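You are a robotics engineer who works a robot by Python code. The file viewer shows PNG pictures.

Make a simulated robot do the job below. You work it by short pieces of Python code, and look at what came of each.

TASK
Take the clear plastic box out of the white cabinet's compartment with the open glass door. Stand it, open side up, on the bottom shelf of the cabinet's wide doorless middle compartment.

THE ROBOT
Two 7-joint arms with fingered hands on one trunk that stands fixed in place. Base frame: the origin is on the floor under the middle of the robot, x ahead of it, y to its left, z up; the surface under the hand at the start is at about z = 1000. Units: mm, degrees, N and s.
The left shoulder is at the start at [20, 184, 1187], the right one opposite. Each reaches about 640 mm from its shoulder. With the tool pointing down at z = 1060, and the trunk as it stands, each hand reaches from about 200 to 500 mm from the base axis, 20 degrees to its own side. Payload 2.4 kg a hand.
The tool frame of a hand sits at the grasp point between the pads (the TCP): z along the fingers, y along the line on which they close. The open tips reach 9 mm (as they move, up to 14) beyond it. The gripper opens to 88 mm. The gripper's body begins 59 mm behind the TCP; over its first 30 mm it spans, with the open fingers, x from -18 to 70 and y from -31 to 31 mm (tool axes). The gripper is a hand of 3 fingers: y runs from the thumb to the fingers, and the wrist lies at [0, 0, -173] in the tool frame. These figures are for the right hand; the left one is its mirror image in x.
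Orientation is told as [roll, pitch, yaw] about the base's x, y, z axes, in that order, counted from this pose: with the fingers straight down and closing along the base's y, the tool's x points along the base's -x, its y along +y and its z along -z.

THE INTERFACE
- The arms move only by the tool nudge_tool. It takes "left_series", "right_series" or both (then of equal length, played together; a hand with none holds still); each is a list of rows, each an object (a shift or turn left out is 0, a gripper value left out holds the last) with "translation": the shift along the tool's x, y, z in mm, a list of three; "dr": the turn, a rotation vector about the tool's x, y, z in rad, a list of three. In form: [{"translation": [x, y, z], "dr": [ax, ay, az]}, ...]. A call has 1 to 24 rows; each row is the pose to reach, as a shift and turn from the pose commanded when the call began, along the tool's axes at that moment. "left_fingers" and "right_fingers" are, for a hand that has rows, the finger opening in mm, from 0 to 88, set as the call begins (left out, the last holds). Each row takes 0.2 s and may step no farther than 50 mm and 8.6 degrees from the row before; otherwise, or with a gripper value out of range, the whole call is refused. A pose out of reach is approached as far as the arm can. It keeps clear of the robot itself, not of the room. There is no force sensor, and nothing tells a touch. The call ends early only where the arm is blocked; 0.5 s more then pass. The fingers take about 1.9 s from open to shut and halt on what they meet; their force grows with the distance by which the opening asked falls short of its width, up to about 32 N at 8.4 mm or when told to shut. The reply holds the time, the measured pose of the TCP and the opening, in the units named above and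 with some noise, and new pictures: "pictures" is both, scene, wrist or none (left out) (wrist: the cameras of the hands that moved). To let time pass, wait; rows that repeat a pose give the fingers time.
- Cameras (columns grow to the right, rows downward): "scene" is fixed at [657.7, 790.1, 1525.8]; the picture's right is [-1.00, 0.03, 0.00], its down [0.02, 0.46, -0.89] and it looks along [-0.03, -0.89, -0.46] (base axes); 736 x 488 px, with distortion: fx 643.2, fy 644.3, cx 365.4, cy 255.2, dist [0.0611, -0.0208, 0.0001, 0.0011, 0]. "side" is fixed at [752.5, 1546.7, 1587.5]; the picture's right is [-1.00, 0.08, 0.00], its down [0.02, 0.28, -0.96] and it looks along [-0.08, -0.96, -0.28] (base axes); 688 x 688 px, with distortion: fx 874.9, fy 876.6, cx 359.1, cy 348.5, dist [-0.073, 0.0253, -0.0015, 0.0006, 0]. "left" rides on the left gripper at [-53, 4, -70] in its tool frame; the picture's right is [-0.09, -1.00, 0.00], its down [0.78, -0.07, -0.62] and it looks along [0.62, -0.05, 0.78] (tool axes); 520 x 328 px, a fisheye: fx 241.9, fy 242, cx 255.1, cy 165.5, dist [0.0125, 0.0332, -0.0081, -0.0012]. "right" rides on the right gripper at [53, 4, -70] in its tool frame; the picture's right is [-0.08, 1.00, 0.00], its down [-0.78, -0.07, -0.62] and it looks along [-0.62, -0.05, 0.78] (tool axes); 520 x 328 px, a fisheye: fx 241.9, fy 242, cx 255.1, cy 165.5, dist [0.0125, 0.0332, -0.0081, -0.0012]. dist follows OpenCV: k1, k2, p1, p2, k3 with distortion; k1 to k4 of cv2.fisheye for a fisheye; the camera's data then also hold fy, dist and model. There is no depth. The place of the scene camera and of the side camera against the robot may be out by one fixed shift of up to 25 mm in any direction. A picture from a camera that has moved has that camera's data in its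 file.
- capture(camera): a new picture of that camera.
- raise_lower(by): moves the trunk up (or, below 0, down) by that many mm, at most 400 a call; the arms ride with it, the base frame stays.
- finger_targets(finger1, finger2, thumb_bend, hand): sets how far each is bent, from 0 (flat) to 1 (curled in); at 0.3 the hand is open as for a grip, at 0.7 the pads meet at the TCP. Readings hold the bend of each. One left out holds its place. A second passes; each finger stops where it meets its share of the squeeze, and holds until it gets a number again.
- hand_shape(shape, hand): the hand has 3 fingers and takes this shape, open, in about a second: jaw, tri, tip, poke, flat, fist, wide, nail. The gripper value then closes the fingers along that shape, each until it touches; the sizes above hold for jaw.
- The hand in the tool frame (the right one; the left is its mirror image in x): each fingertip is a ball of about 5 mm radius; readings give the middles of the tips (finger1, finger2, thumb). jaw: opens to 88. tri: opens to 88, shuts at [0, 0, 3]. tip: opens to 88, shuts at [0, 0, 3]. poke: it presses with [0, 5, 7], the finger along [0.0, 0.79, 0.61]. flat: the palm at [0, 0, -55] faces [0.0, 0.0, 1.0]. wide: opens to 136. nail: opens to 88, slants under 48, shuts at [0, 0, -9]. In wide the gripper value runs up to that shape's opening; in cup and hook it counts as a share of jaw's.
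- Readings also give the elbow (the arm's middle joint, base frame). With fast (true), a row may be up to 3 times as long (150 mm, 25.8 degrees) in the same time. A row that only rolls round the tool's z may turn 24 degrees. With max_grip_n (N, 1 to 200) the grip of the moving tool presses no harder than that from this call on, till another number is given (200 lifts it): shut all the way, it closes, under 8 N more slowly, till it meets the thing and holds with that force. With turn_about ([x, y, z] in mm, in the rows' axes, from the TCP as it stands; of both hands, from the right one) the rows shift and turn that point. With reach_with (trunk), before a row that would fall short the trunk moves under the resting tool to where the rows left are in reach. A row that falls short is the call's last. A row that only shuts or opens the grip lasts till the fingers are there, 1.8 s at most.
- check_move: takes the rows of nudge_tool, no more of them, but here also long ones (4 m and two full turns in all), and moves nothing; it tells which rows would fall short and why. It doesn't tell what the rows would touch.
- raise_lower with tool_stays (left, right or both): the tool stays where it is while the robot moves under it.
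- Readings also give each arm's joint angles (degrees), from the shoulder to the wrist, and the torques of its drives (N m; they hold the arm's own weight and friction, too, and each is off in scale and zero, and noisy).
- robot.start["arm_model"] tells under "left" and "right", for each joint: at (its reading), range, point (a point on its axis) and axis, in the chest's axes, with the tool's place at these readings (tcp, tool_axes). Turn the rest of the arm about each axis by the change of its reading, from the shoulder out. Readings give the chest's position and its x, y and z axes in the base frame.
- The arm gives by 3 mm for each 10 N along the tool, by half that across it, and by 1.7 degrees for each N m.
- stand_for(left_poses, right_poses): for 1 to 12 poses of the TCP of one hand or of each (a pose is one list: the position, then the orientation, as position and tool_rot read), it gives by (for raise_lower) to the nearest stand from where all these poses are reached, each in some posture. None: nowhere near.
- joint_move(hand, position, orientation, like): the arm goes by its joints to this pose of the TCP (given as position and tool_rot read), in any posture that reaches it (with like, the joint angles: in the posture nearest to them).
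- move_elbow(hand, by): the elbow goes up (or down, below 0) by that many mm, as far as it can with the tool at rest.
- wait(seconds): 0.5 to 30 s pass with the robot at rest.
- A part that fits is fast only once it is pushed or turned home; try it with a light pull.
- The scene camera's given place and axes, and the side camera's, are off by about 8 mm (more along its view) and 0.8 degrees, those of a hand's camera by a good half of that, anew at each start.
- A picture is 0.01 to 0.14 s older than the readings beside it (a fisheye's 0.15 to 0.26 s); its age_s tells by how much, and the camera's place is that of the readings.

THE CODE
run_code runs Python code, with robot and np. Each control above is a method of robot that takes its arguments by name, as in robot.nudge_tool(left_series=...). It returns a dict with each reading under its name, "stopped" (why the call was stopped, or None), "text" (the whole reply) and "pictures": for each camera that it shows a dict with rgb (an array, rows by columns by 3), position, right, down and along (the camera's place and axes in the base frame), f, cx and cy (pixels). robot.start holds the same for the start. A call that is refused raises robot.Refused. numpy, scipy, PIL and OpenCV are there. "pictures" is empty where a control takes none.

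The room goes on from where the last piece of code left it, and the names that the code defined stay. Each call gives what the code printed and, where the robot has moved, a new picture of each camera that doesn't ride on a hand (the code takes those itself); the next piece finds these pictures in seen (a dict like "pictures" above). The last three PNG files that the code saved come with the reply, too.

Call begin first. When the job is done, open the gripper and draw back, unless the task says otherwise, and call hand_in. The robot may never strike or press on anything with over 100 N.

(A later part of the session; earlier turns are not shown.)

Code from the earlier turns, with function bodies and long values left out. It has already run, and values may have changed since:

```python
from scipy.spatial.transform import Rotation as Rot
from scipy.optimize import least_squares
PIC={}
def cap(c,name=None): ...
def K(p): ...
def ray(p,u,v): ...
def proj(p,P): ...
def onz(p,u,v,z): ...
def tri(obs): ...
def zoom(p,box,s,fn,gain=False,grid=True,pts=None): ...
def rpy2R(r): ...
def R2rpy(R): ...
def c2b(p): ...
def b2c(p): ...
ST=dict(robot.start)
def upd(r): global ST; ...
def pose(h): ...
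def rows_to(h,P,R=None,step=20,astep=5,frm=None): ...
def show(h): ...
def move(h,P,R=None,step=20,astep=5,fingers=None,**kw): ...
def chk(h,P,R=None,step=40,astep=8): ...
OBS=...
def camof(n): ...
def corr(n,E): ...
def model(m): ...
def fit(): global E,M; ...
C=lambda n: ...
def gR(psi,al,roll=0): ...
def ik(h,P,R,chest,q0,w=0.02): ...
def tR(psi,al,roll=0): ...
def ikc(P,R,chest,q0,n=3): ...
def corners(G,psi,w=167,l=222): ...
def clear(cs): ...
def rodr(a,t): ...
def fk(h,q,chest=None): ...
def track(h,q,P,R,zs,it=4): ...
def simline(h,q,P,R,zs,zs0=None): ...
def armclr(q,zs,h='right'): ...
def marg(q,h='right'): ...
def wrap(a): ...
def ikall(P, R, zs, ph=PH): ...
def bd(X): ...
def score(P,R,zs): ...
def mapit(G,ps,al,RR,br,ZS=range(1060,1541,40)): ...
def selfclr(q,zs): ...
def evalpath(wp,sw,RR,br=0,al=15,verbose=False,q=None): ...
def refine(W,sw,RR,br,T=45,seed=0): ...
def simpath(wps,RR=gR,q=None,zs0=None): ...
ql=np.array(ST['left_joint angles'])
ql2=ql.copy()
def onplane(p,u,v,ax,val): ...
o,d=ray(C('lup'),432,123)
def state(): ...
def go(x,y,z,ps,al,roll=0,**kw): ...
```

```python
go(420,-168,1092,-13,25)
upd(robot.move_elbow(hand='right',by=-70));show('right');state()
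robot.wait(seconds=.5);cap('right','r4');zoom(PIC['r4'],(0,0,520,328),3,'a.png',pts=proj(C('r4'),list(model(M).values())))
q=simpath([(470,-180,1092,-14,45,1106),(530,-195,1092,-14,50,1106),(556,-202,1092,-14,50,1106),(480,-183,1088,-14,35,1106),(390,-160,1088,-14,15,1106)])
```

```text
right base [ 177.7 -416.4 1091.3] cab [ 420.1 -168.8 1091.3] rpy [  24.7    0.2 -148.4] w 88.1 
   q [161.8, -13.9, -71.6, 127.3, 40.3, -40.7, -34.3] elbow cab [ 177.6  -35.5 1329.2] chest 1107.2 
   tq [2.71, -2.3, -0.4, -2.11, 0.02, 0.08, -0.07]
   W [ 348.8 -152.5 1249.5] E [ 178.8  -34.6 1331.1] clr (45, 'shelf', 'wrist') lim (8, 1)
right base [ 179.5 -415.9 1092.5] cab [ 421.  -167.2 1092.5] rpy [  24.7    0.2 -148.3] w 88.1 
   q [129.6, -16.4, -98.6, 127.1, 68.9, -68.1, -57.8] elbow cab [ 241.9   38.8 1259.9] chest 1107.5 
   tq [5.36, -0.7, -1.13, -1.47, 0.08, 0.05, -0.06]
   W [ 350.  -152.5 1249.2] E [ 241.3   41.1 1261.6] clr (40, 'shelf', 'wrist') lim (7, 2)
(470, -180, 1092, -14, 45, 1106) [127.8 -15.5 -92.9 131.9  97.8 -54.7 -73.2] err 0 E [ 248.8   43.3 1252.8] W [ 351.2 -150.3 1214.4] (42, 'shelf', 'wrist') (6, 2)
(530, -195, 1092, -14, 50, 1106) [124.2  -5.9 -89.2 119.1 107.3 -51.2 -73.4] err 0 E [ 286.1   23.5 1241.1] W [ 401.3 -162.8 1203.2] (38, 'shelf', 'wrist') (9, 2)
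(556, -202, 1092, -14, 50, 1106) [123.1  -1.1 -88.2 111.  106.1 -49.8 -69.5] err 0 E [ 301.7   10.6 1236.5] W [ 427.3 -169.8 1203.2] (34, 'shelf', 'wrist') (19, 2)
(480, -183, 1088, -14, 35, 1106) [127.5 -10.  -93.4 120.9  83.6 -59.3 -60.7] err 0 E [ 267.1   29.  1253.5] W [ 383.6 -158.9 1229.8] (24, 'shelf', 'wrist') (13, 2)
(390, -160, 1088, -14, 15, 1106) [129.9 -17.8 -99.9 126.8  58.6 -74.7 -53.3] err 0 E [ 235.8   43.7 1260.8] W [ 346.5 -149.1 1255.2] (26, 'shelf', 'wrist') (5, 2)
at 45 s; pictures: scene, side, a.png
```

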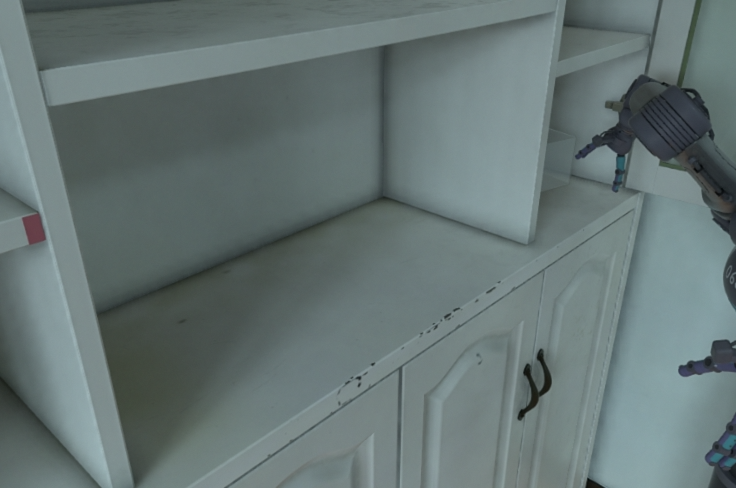

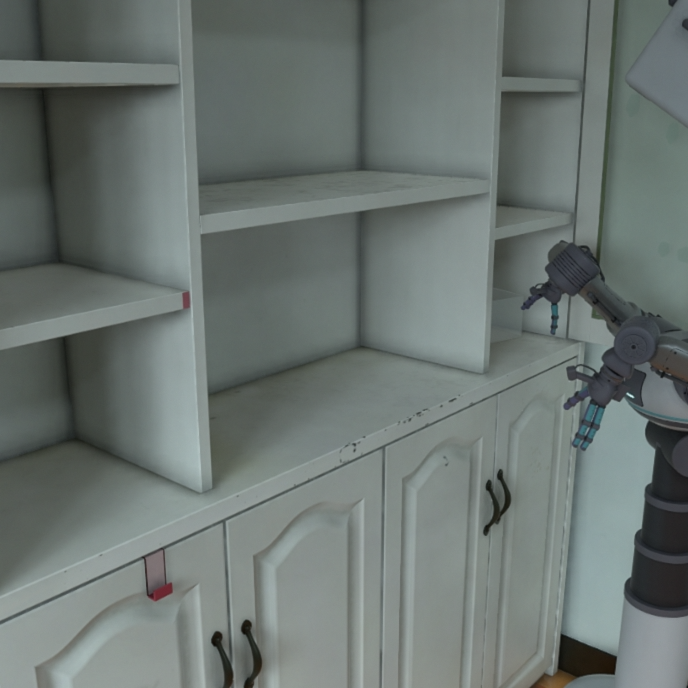

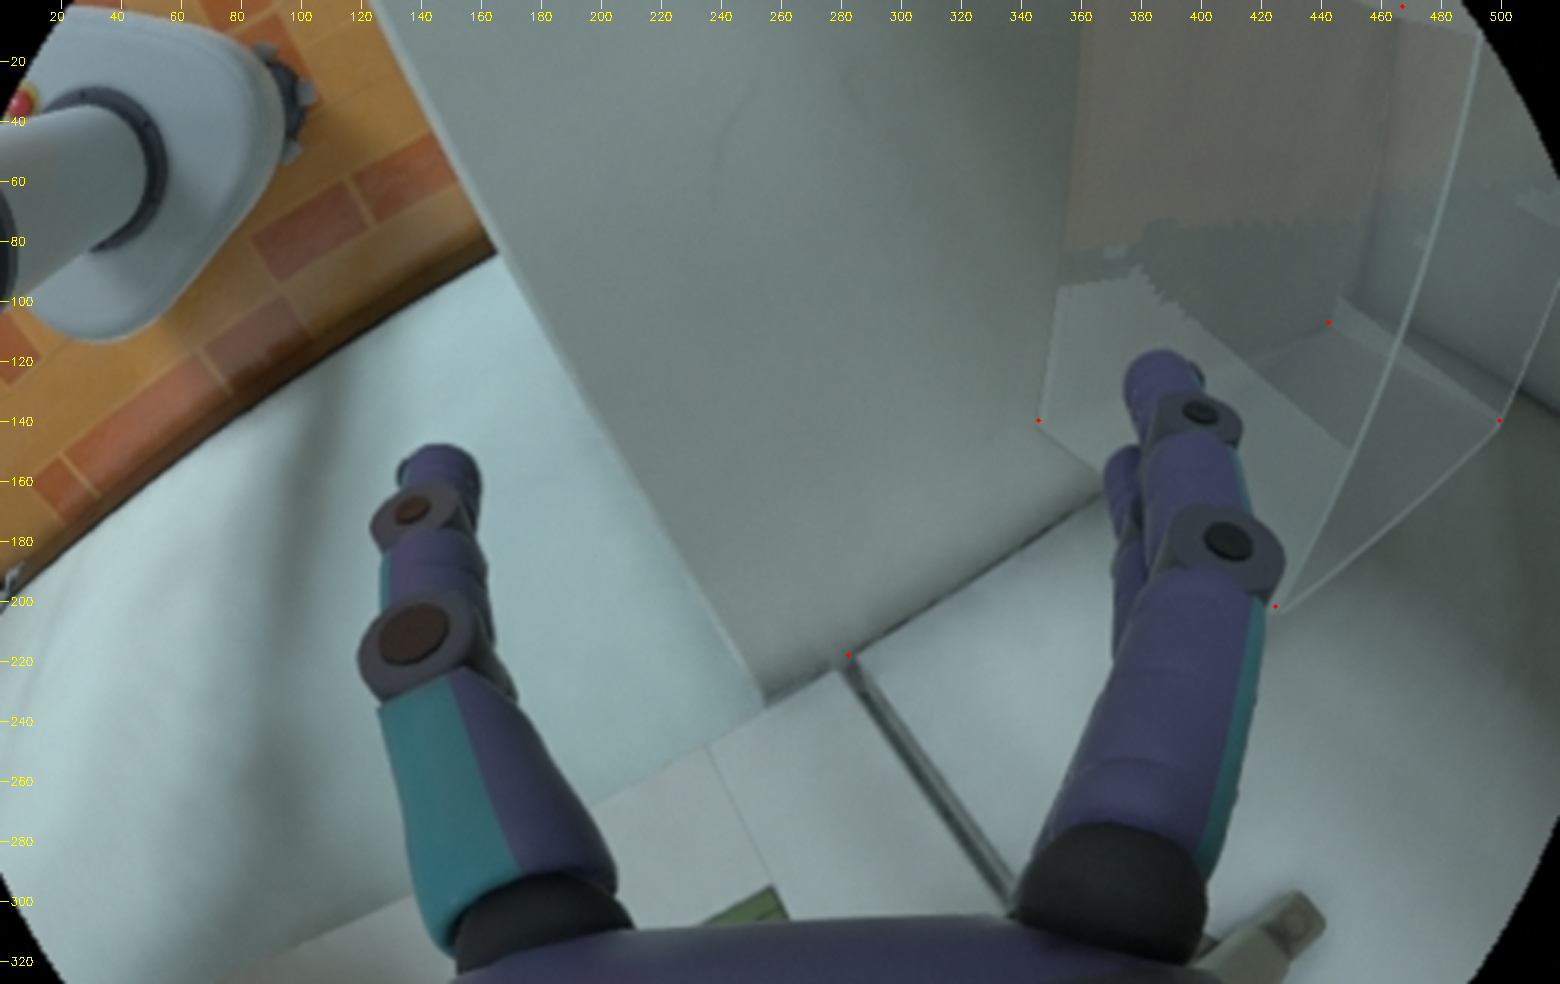

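```python
for k,uv in dict(tFR=(426,204.5),bFR=(346.5,140),tBR=(500,141),bBR=(443,107),hinge=(283,219)).items():OBS[k].append(('r4',)+uv)
fit();print()
go(465,-179,1094,-14,45)
go(505,-189,1094,-14,50)
def boxpts(m=None,n=12):
    P=model(M if m is None else m);o=[]
    for a,b in[('tFR','tFL'),('tFL','tBL'),('tBL','tBR'),('tBR','tFR'),('bFR','bFL'),('bFR','tFR'),('bFL','tFL')]:o+=[P[a]+(P[b]-P[a])*t for t in np.linspace(0,1,n)]
    return np.array(o)
robot.wait(seconds=.5);cap('right','r5');zoom(PIC['r5'],(0,0,520,328),3,'a.png',pts=proj(C('r5'),boxpts()))
```

```text
divR right0 [ 1.7 -0.9]
midBL r1 [-2.   1.8]
mshLb side0 [-1.6  0.2]
tFL r1 [-1.6  0.6]
bFR r2 [ 1.  -2.6]
bFR r3 [2.1 0. ]
bFR side0 [-0.7  1.7]
bFL right0 [0.8 2.2]
bBR right0 [ 0.1 -2.1]
{'th': (-45.1, 0.3), 'Xf': (438.2, 0.9), 'Xb': (789.1, 4.1), 'Yd0': (23.1, 2.1), 'Yd1': (47.1, 2.1), 'Yr': (-344.9, 3.9), 'Yl': (821.7, 6.7), 'Z0': (1003.8, 2.8), 'Xs': (440.5, 3.3), 'Zsb': (1296.3, 3.8), 'Zst': (1320.1, 3.9), 'Zm': (1398.9, 4.0), 'bx': (663.6, 2.5), 'by': (-229.2, 2.8), 'ba': (-14.5, 0.3), 'bw': (166.7, 1.5), 'bd': (224.7, 2.7), 'bh': (106.6, 1.1), 'tp': (-0.2, 0.6)}
[[ -0.1   1.2  14.1   0.8  -0.8   0.5]
 [-18.4   2.6  17.9   0.5   0.1   0.2]
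 [ -1.7  -1.   -3.   -0.8  -0.3  -0.6]
 [  0.9   1.3   0.4  -0.1   0.1   0.1]]
divR [ 438.2   22.4 1003.8]; divL [ 438.2   46.4 1003.8]; midBR [ 789.2   45.9 1003.8]; rBL [ 789.2   21.8 1003.8]; midBL [ 790.5  820.4 1003.8]; hinge [ 437.6 -345.7 1003.8]; midFL [ 439.5  821.  1003.8]; shRb [ 439.9 -345.7 1296.3]; shRt [ 439.9 -345.7 1320.1]; mshRb [ 438.2   46.4 1398.9]; mshLb [ 439.5  821.  1398.9]; tFR [ 533.4 -282.6 1110.4]; tFL [ 575.5 -121.3 1110.4]; tBR [ 750.8 -339.3 1110.4]; tBL [ 792.9 -178.1 1110.4]; bFR [ 533.2 -282.7 1003.8]; bFL [ 575.4 -121.1 1003.8]; bBR [ 751.  -339.5 1003.8]; bBL [ 793.2 -178.  1003.8]; 
right base [ 201.6 -455.4 1093.5] cab [ 464.6 -179.5 1093.5] rpy [  45.2   -0.2 -148.7] w 88.1 
   q [128.5, -16.3, -93.8, 133.1, 97.1, -55.1, -74.3] elbow cab [ 245.1   44.4 1252.1] chest 1105.9 
   tq [4.79, -1.33, -1.26, -1.67, 0.11, 0.09, -0.06]
   W [ 344.9 -151.1 1216.7] E [ 244.8   43.7 1254.9] clr (61, 'shelf', 'wrist') lim (7, 2)
right base [ 225.1 -489.9 1094.9] cab [ 505.6 -187.2 1094.9] rpy [  49.7    0.4 -149. ] w 88.1 
   q [126.5, -10.6, -90.4, 126.0, 106.1, -52.1, -75.6] elbow cab [ 266.3   35.1 1249.7] chest 1105.9 
   tq [5.04, -2.17, -1.69, -1.28, 0.14, 0.03, -0.05]
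   W [ 375.7 -157.  1207.8] E [ 267.6   32.9 1249. ] clr (46, 'shelf', 'wrist') lim (12, 2)
at 48 s; pictures: scene, side, a.png
```

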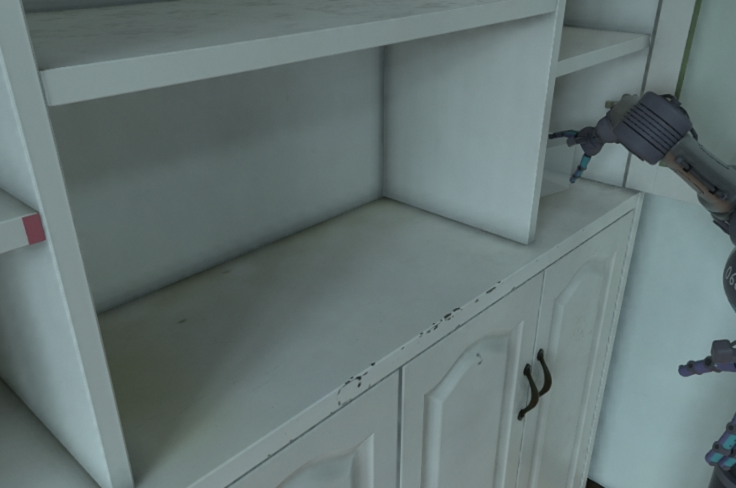

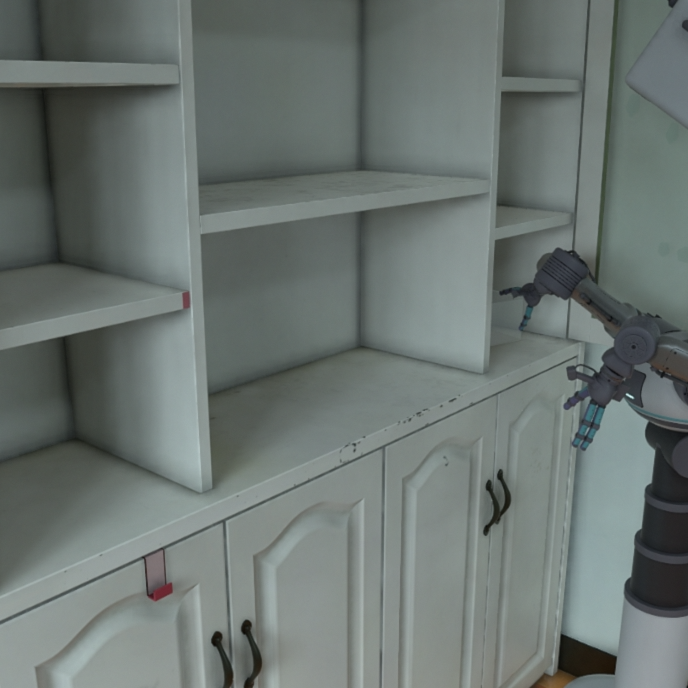

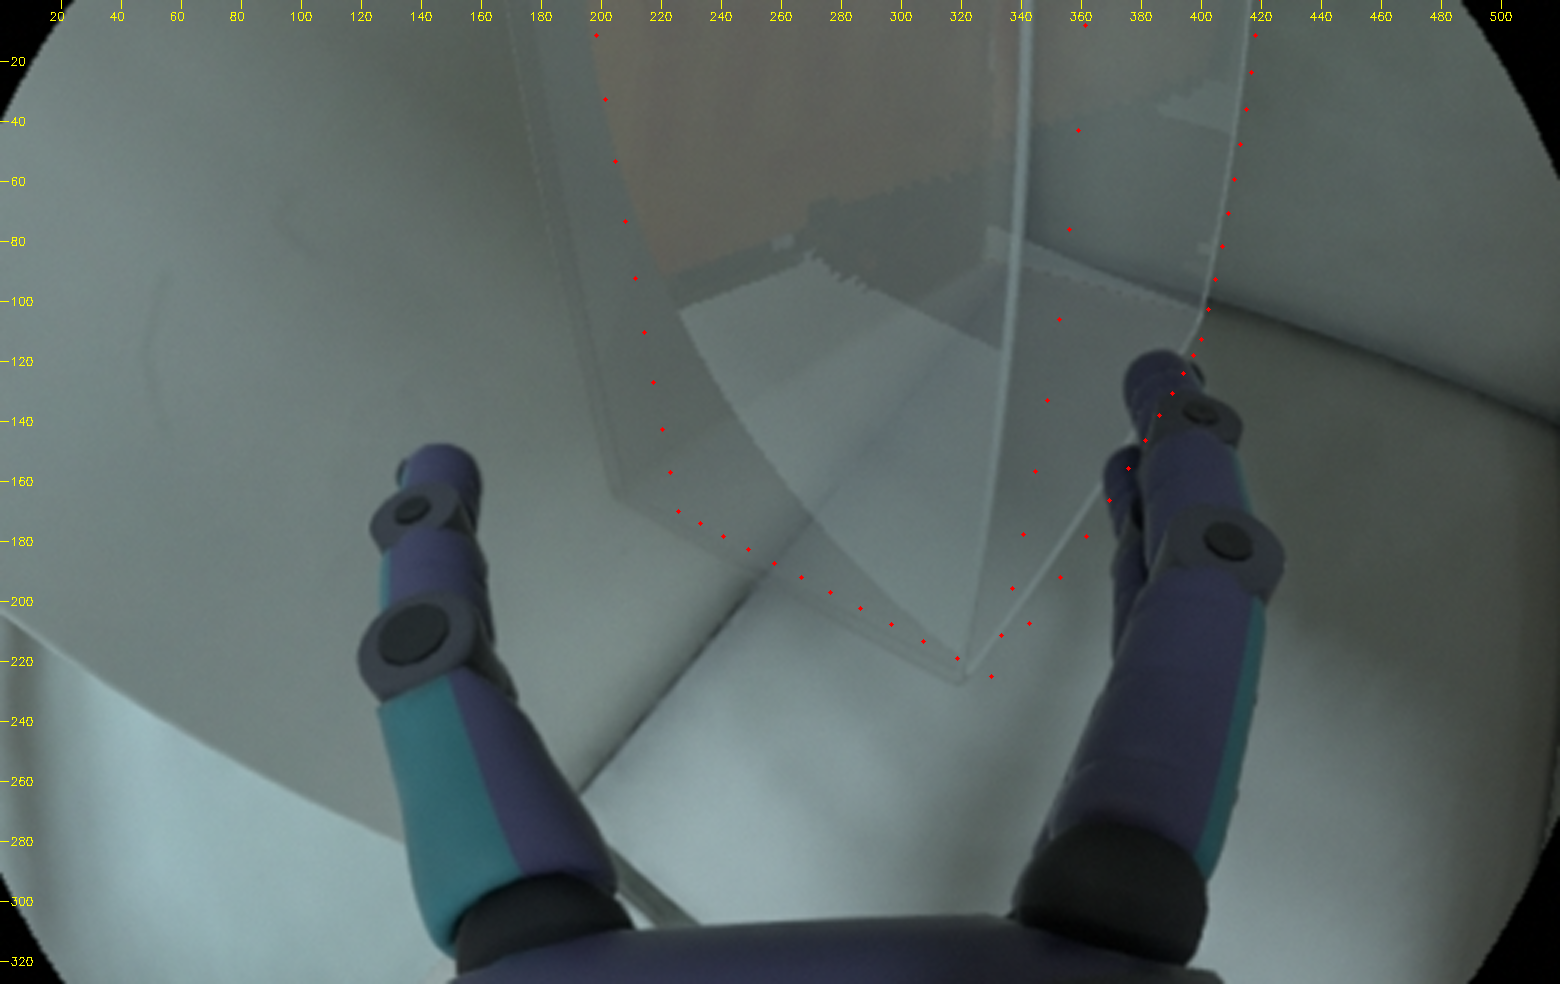

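```python
def cabpts(n=25):
    m=M;Cm=Rot.from_euler('z',m['th'],degrees=True).as_matrix();o=[]
    L=[([m['Xf'],m['Yr'],m['Z0']],[m['Xb'],m['Yr'],m['Z0']]),([m['Xb'],m['Yr'],m['Z0']],[m['Xb'],m['Yr'],1296]),([m['Xb'],m['Yr'],m['Z0']],[m['Xb'],m['Yd0'],m['Z0']]),([m['Xf'],m['Yr'],m['Z0']],[m['Xf'],m['Yr'],1296]),([398,m['Yr'],m['Z0']],[398,100,m['Z0']])]
    for a,b in L:o+=[Cm@(np.array(a)+(np.array(b)-np.array(a))*t) for t in np.linspace(0,1,n)]
    return np.array(o)
upd(robot.wait(seconds=.5));show('right');cap('right','r6')
print(PIC['r5']['position'],PIC['r6']['position'],PIC['r5']['along']*100,PIC['r6']['along']*100)
zoom(PIC['r6'],(0,0,520,328),3,'a.png',gain=True,pts=proj(C('r6'),np.r_[boxpts(),cabpts()]))
zoom(PIC['r4'],(280,0,520,260),4,'b.png',gain=True,pts=proj(C('r4'),np.r_[boxpts(),cabpts()]))
cap('side','d2');a=np.hstack([PIC['d1']['rgb'][260:360,480:560],PIC['d2']['rgb'][260:360,480:560]]);zoom(a,(0,0,160,100),8,'c.png',gain=True)
```

```text
right base [ 224.9 -489.5 1095.1] cab [ 505.2 -187.1 1095.1] rpy [  49.8    0.4 -149. ] w 88.1 
   q [126.5, -10.7, -90.4, 126.1, 106.1, -52.1, -75.6] elbow cab [ 266.3   35.1 1249.7] chest 1105.9 
   tq [5.32, -1.85, -1.7, -1.53, 0.09, 0.03, -0.03]
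[ 243.  -419.4 1144.1] [ 243.  -419.3 1144.1] [-23.7 -80.2 -54.8] [-23.7 -80.2 -54.8]
at 48 s; pictures: scene, side, a.png, b.png, c.png
```

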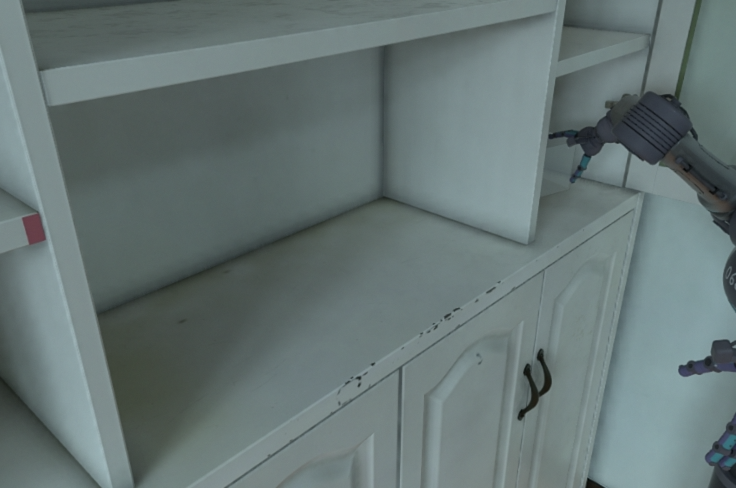

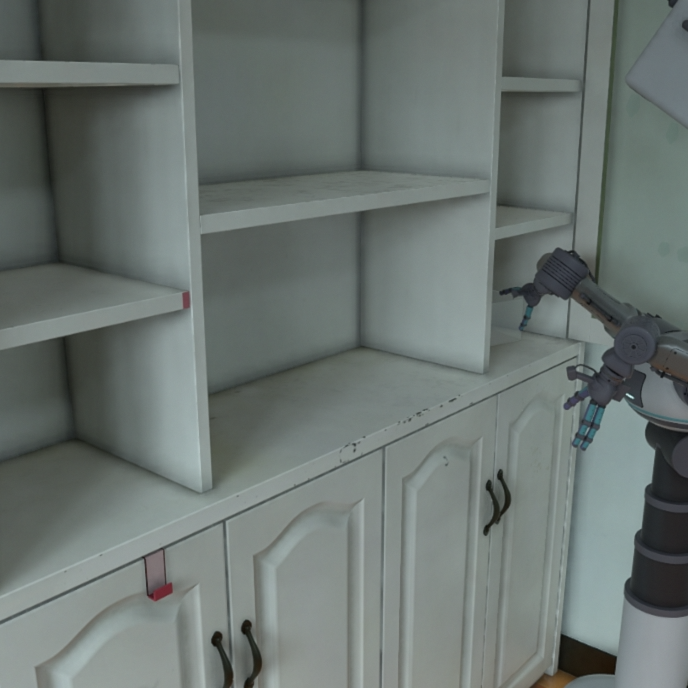

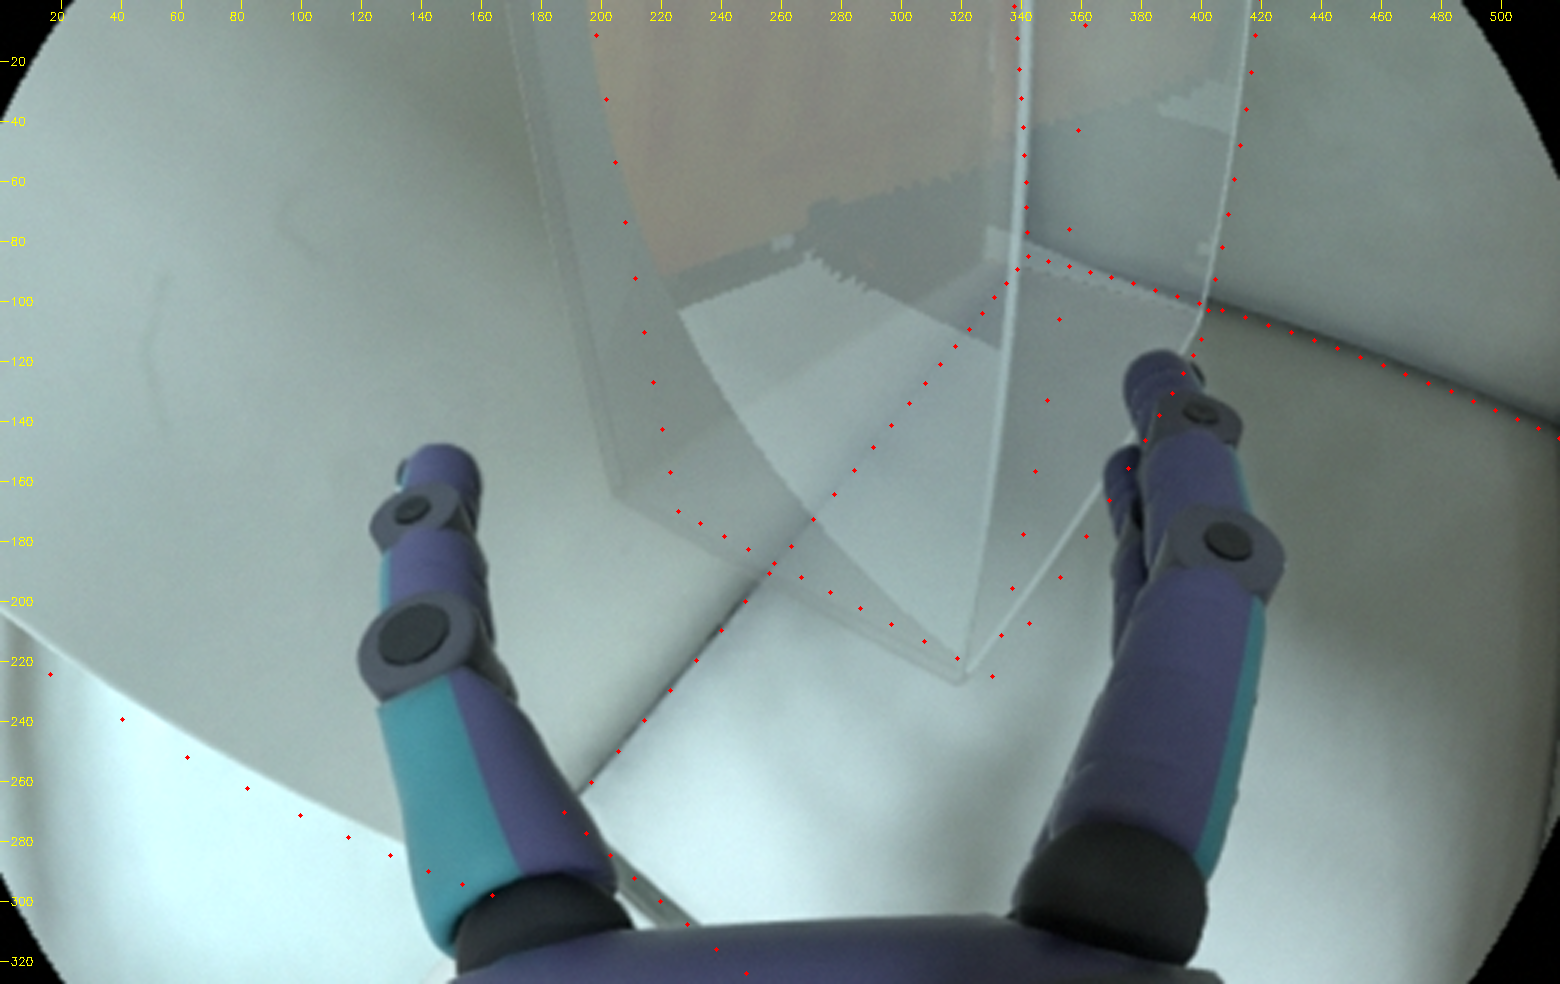

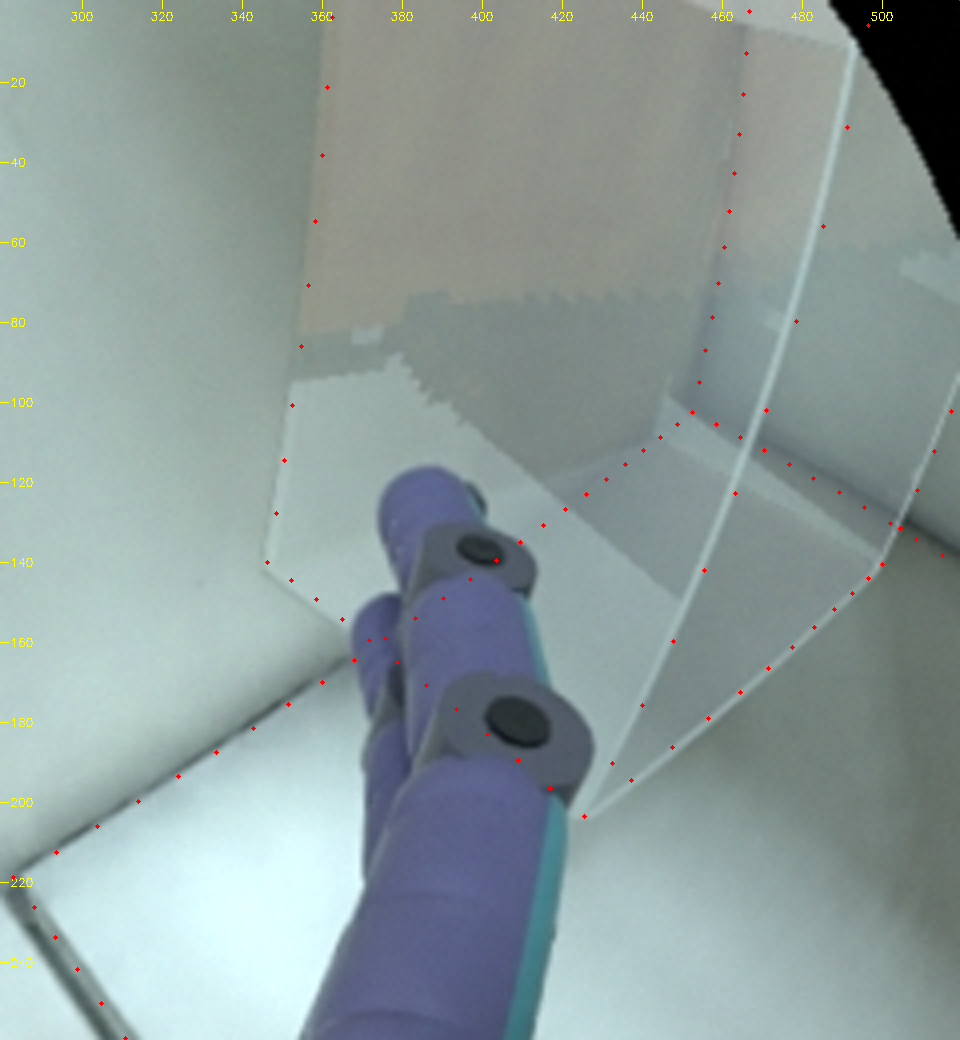

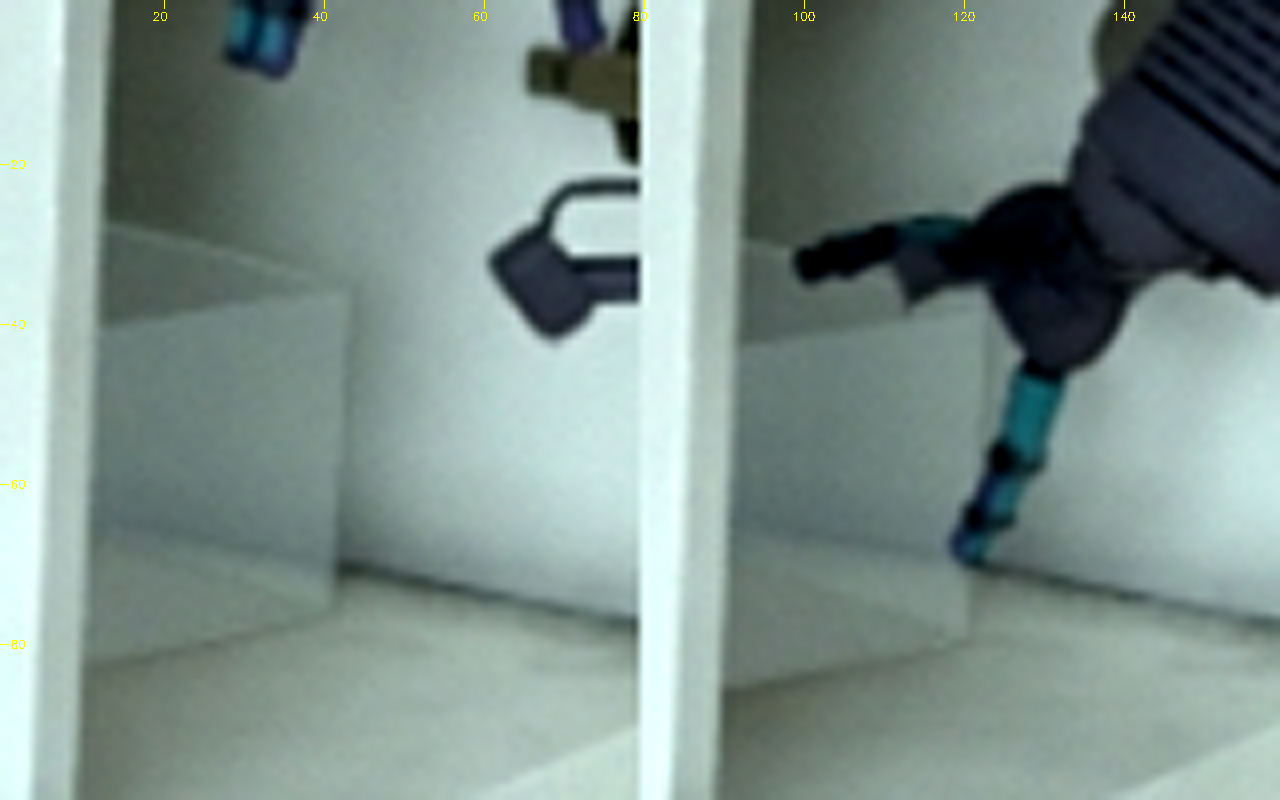

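```python
BW,BD,BH=166.7,224.,106.5
def bpose(x):
    # x: front wall middle bottom (cab X,Y,Z), yaw, pitch(+ far end down), roll
    R=Rot.from_euler('ZYX',x[3:6],degrees=True).as_matrix();d={}
    for t,z in(('t',BH),('b',0)):
        for f,sx in(('F',0),('B',1)):
            for s,sy in(('R',-1),('L',1)):d[t+f+s]=c2b(R@np.array([sx*BD,sy*BW/2,z])+x[:3])
    return d
EDG=[('tFR','tFL'),('tFL','tBL'),('tBL','tBR'),('tBR','tFR'),('bFR','bFL'),('bFL','bBL'),('bBL','bBR'),('bBR','bFR'),('bFR','tFR'),('bFL','tFL'),('bBL','tBL'),('bBR','tBR')]
def bpts(x,n=12):
    P=bpose(x);return np.array([P[a]+(P[b]-P[a])*t for a,b in EDG for t in np.linspace(0,1,n)])
def fitbox(pts,lines,x0,flat=None):
    cs={o[1]:C(o[1]) for o in pts+lines}
    def f(x):
        P=bpose(x);r=[]
        for k,n,u,v in pts:r+=list(proj(cs[n],P[k])[0]-[u,v])
        for (a,b),n,u,v in lines:
            o,d=ray(cs[n],u,v);nn=np.cross(P[a]-o,P[b]-o);r.append(nn@d/np.linalg.norm(nn)*cs[n]['f'])
        if flat is not None:r+=[(x[2]-flat),x[4]*3,x[5]*3]
        return np.array(r)
    s=least_squares(f,x0);print('box',s.x,'res',s.fun,'sd',np.sqrt(np.diag(np.linalg.inv(s.jac.T@s.jac))));return s.x
XB=fitbox([('bFR','r6',204,165),('tFR','r6',320,227),('tBR','r6',400,108),('bFR','d2',520.5,338.5),('tFR','d2',522.7,298)],
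 [(('tFR','tFL'),'r6',340.5,0),(('tFR','tFL'),'r6',336,80),(('bFR','bFL'),'r6',170,0),(('bFR','bFL'),'r6',186,85),(('tBR','tBL'),'r6',416,0),(('tBR','tFR'),'r6',360,170)],np.array([554,-202,1003,-14.5,0,0.]))
for k,v in bpose(XB).items():print(k,b2c(v))
zoom(PIC['r6'],(120,0,520,260),4,'a.png',gain=True,pts=proj(C('r6'),bpts(XB)))
```

```text
box [ 540.4 -177.2 1002.8  -16.2   -0.1   -1.3] res [-0.2  0.2 -0.7 -0.1  0.2 -0.5  0.7  0.9 -0.1  0.   0.7 -1.  -0.6  0.2
  0.3  0.6] sd [0.5 1.1 0.4 0.5 0.2 0.4]
tFR [ 517.8 -255.  1111.1]
tFL [ 564.2  -94.9 1107.4]
tBR [ 733.  -317.3 1111.3]
tBL [ 779.3 -157.2 1107.6]
bFR [ 517.3 -257.3 1004.6]
bFL [ 563.6  -97.2 1001. ]
bBR [ 732.4 -319.6 1004.8]
bBL [ 778.8 -159.5 1001.1]
at 48 s; pictures: a.png
```

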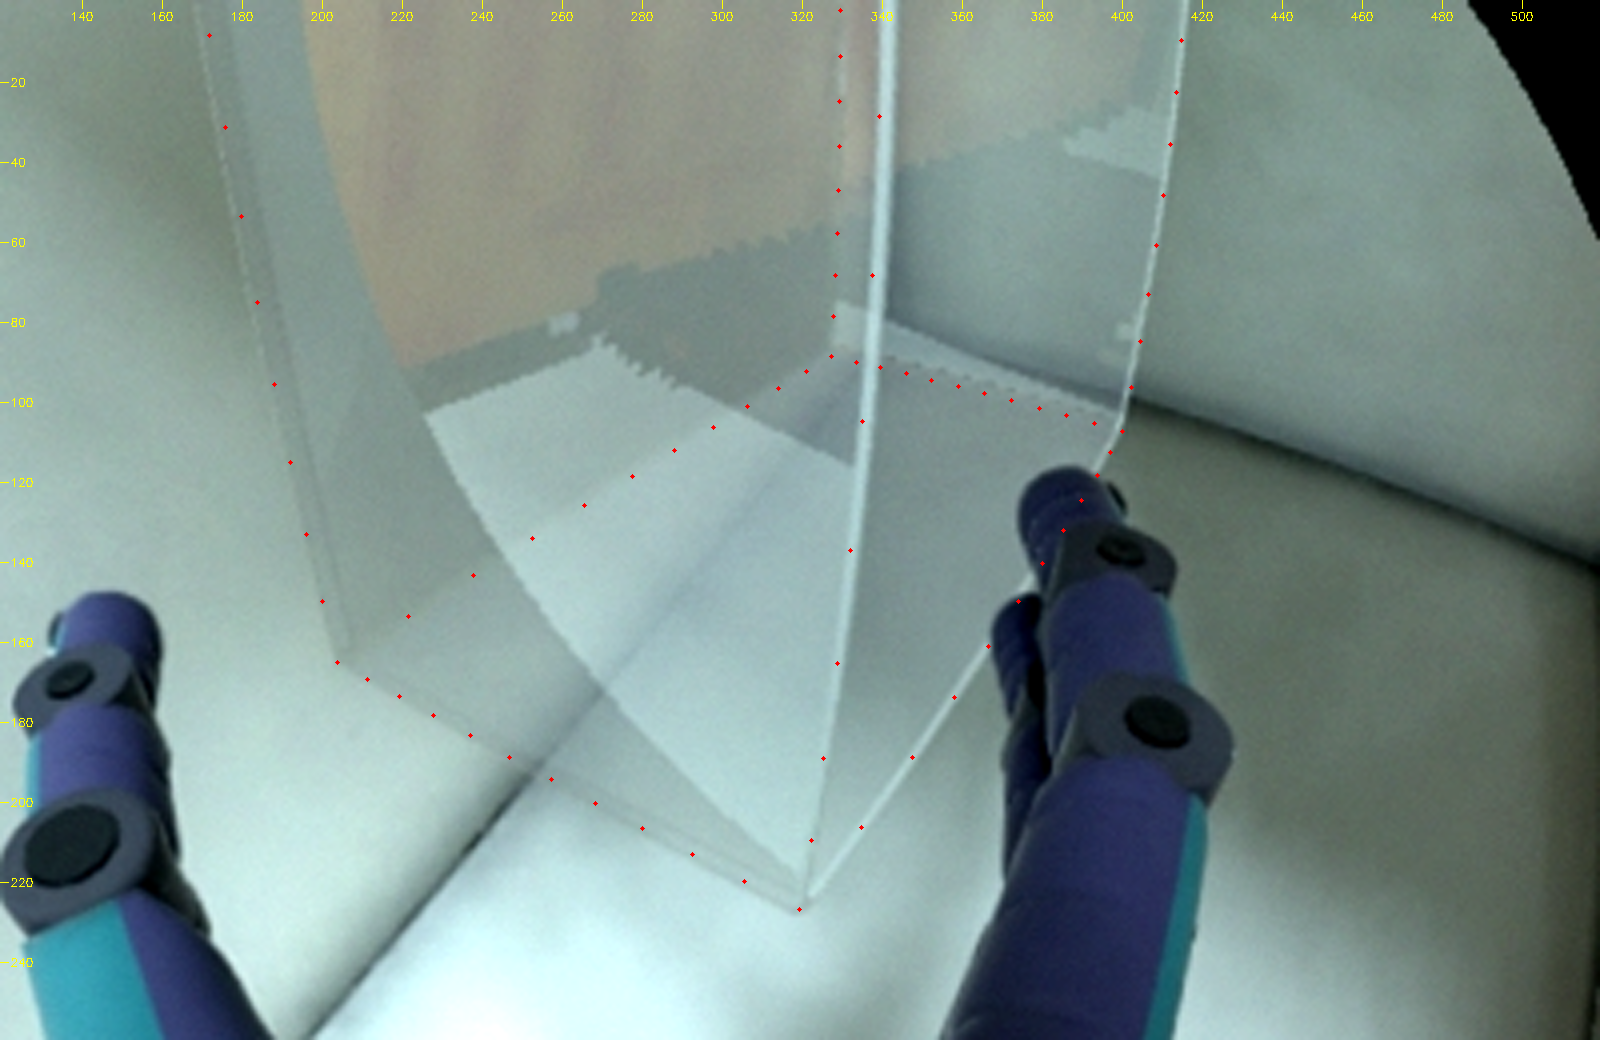

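```python
q=simpath([(544,-176,1096,-16,50,1106),(544,-176,1084,-16,45,1106),(500,-163,1083,-16,42,1106),(440,-148,1082,-16,28,1106),(378,-135,1082,-16,10,1106)])
go(540,-175,1096,-16,50,step=10)
upd(robot.wait(seconds=.5));cap('right','r7')
zoom(PIC['r7'],(0,0,520,328),3,'a.png',gain=True,pts=proj(C('r7'),bpts(XB)))
```

```text
(544, -176, 1096, -16, 50, 1106) [122.7  -8.7 -87.5 115.1 103.4 -47.1 -63.4] err 0 E [ 280.5   34.3 1235.3] W [ 416.5 -139.4 1207.2] (32, 'shelf', 'wrist') (13, 2)
(544, -176, 1084, -16, 45, 1106) [122.6  -6.6 -86.8 112.2  97.1 -48.7 -58.4] err 0 E [ 286.9   28.7 1234.8] W [ 426.3 -142.2 1206.4] (32, 'shelf', 'wrist') (15, 2)
(500, -163, 1083, -16, 42, 1106) [125.  -14.5 -88.3 122.9  93.3 -51.3 -59.6] err 0 E [ 258.1   46.4 1242.1] W [ 388.6 -131.1 1211.5] (33, 'shelf', 'wrist') (9, 2)
(440, -148, 1082, -16, 28, 1106) [128.3 -20.3 -92.5 126.9  73.  -62.  -50.3] err 0 E [ 231.8   54.  1251.8] W [ 361.9 -125.5 1234.8] (36, 'shelf', 'wrist') (3, 2)
(378, -135, 1082, -16, 10, 1106) [130.7 -22.4 -95.6 127.2  54.3 -76.5 -44.4] err 0 E [ 219.3   53.8 1258.9] W [ 349.1 -126.6 1252.5] (38, 'shelf', 'wrist') (1, 2)
right base [ 257.  -506.4 1093.8] cab [ 539.8 -176.4 1093.8] rpy [  50.1   -0.5 -151.3] w 88.1 
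   q [121.9, -9.3, -88.1, 116.7, 104.4, -47.6, -64.3] elbow cab [ 279.9   35.9 1233.4] chest 1105.6 
   tq [6.64, -1.26, -1.91, -1.62, 0.05, 0.09, -0.02]
   W [ 412.2 -139.2 1204.4] E [ 279.7   37.3 1232. ] clr (35, 'shelf', 'wrist') lim (14, 2)
at 50 s; pictures: scene, side, a.png
```

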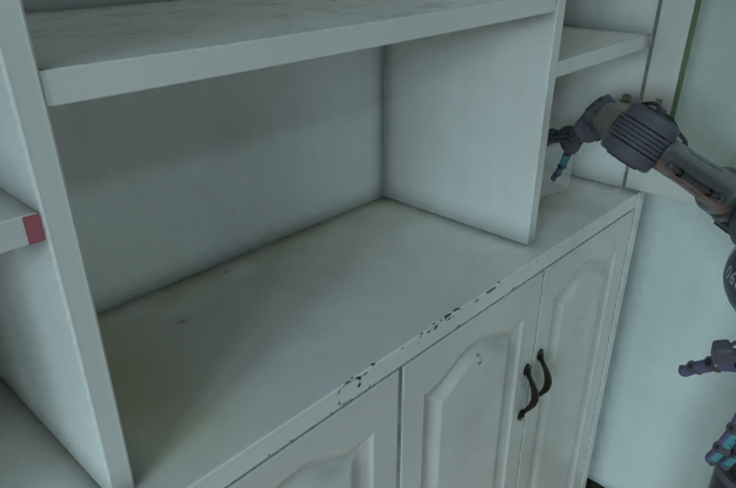

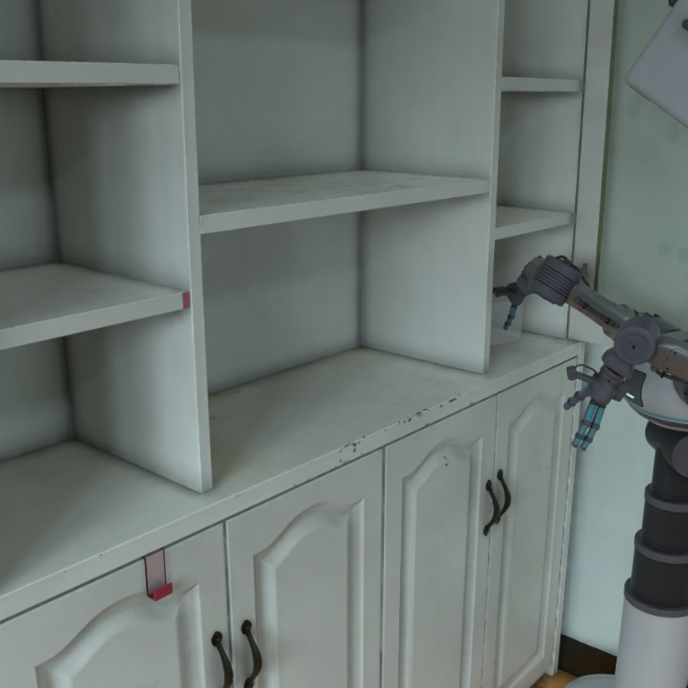

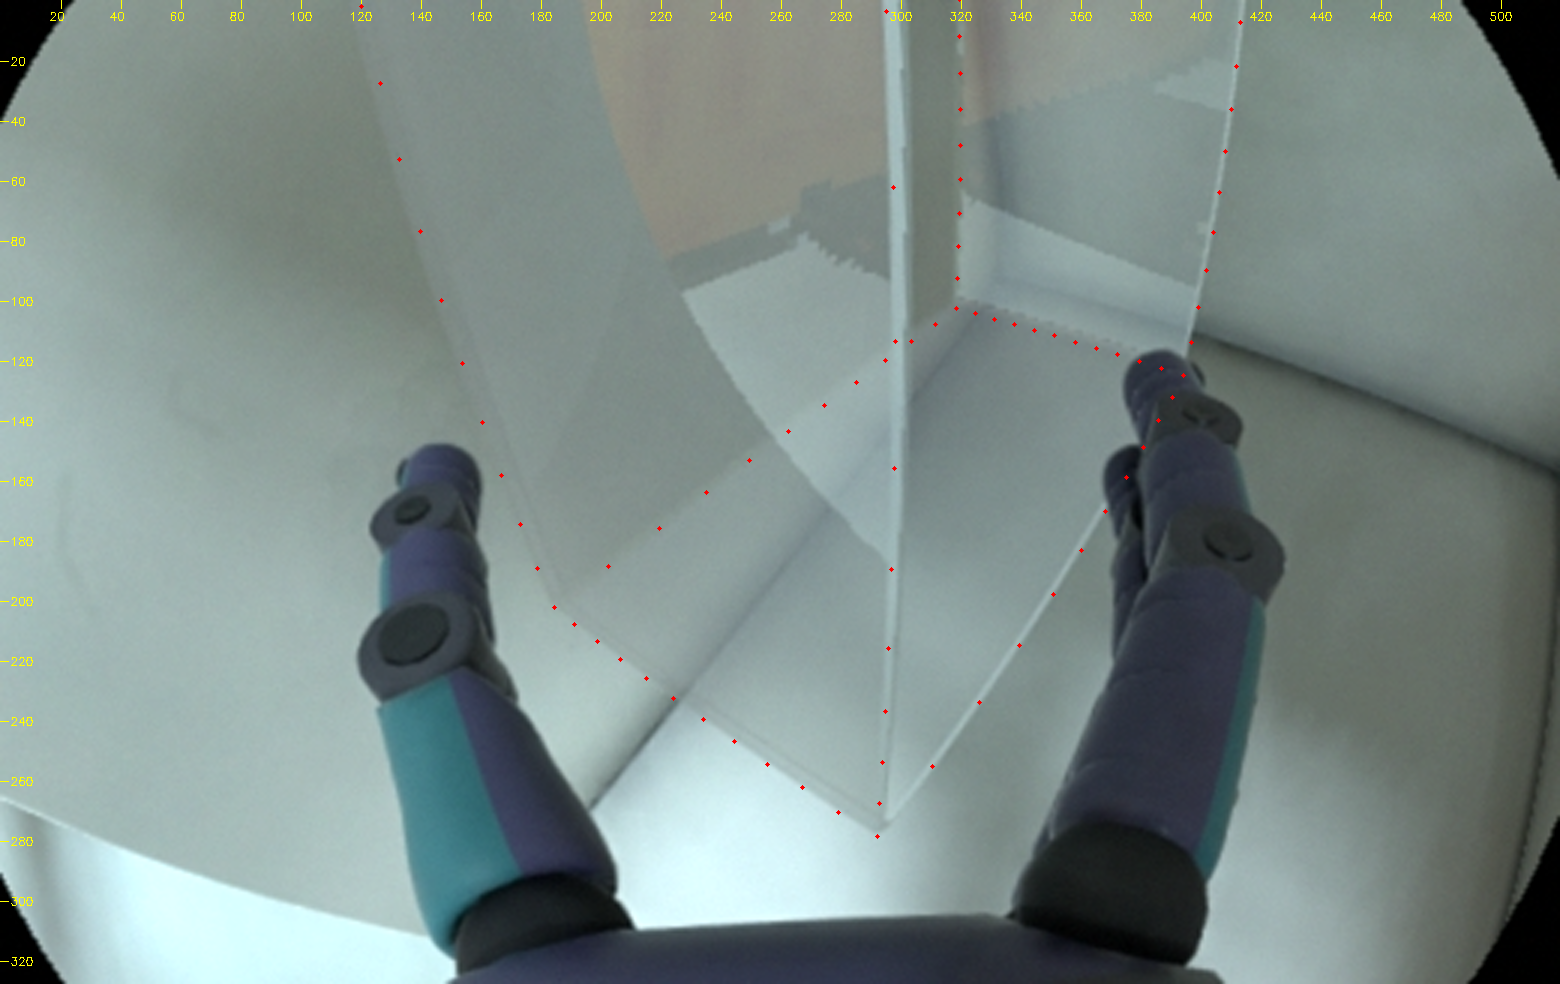

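```python
go(544,-177,1085,-16,45,step=6,astep=3)
def grip(w,h='right',n=3,**kw):
    upd(robot.nudge_tool(**{h+'_series':[{'translation':[0,0,0]}]*n,h+'_fingers':w},**kw));upd(robot.wait(seconds=.6))
    print('w',ST[h+'_grip_width'],ST[h+'_fingertips'],ST[h+'_bend'])
grip(28)
cap('right','r8');zoom(PIC['r8'],(0,0,520,328),3,'a.png',gain=True,pts=proj(C('r8'),bpts(XB)))
```

```text
right base [ 258.9 -509.4 1086.1] cab [ 543.3 -177.1 1086.1] rpy [  45.    -0.2 -150.7] w 88.1 
   q [122.4, -6.5, -87.6, 112.0, 96.9, -49.4, -58.4] elbow cab [ 288.5   28.  1235.2] chest 1105.5 
   tq [5.65, -1.66, -1.91, -1.43, 0.06, 0.07, -0.01]
   W [ 426.1 -143.5 1208. ] E [ 287.5   28.5 1233.7] clr (32, 'shelf', 'wrist') lim (16, 2)
w 27.2 [[8.4, 19.3, 4.4], [-7.6, 18.9, 3.9], [-0.4, -20.2, 3.1]] [0.57, 0.57, 0.57]
at 53 s; pictures: scene, side, a.png
```

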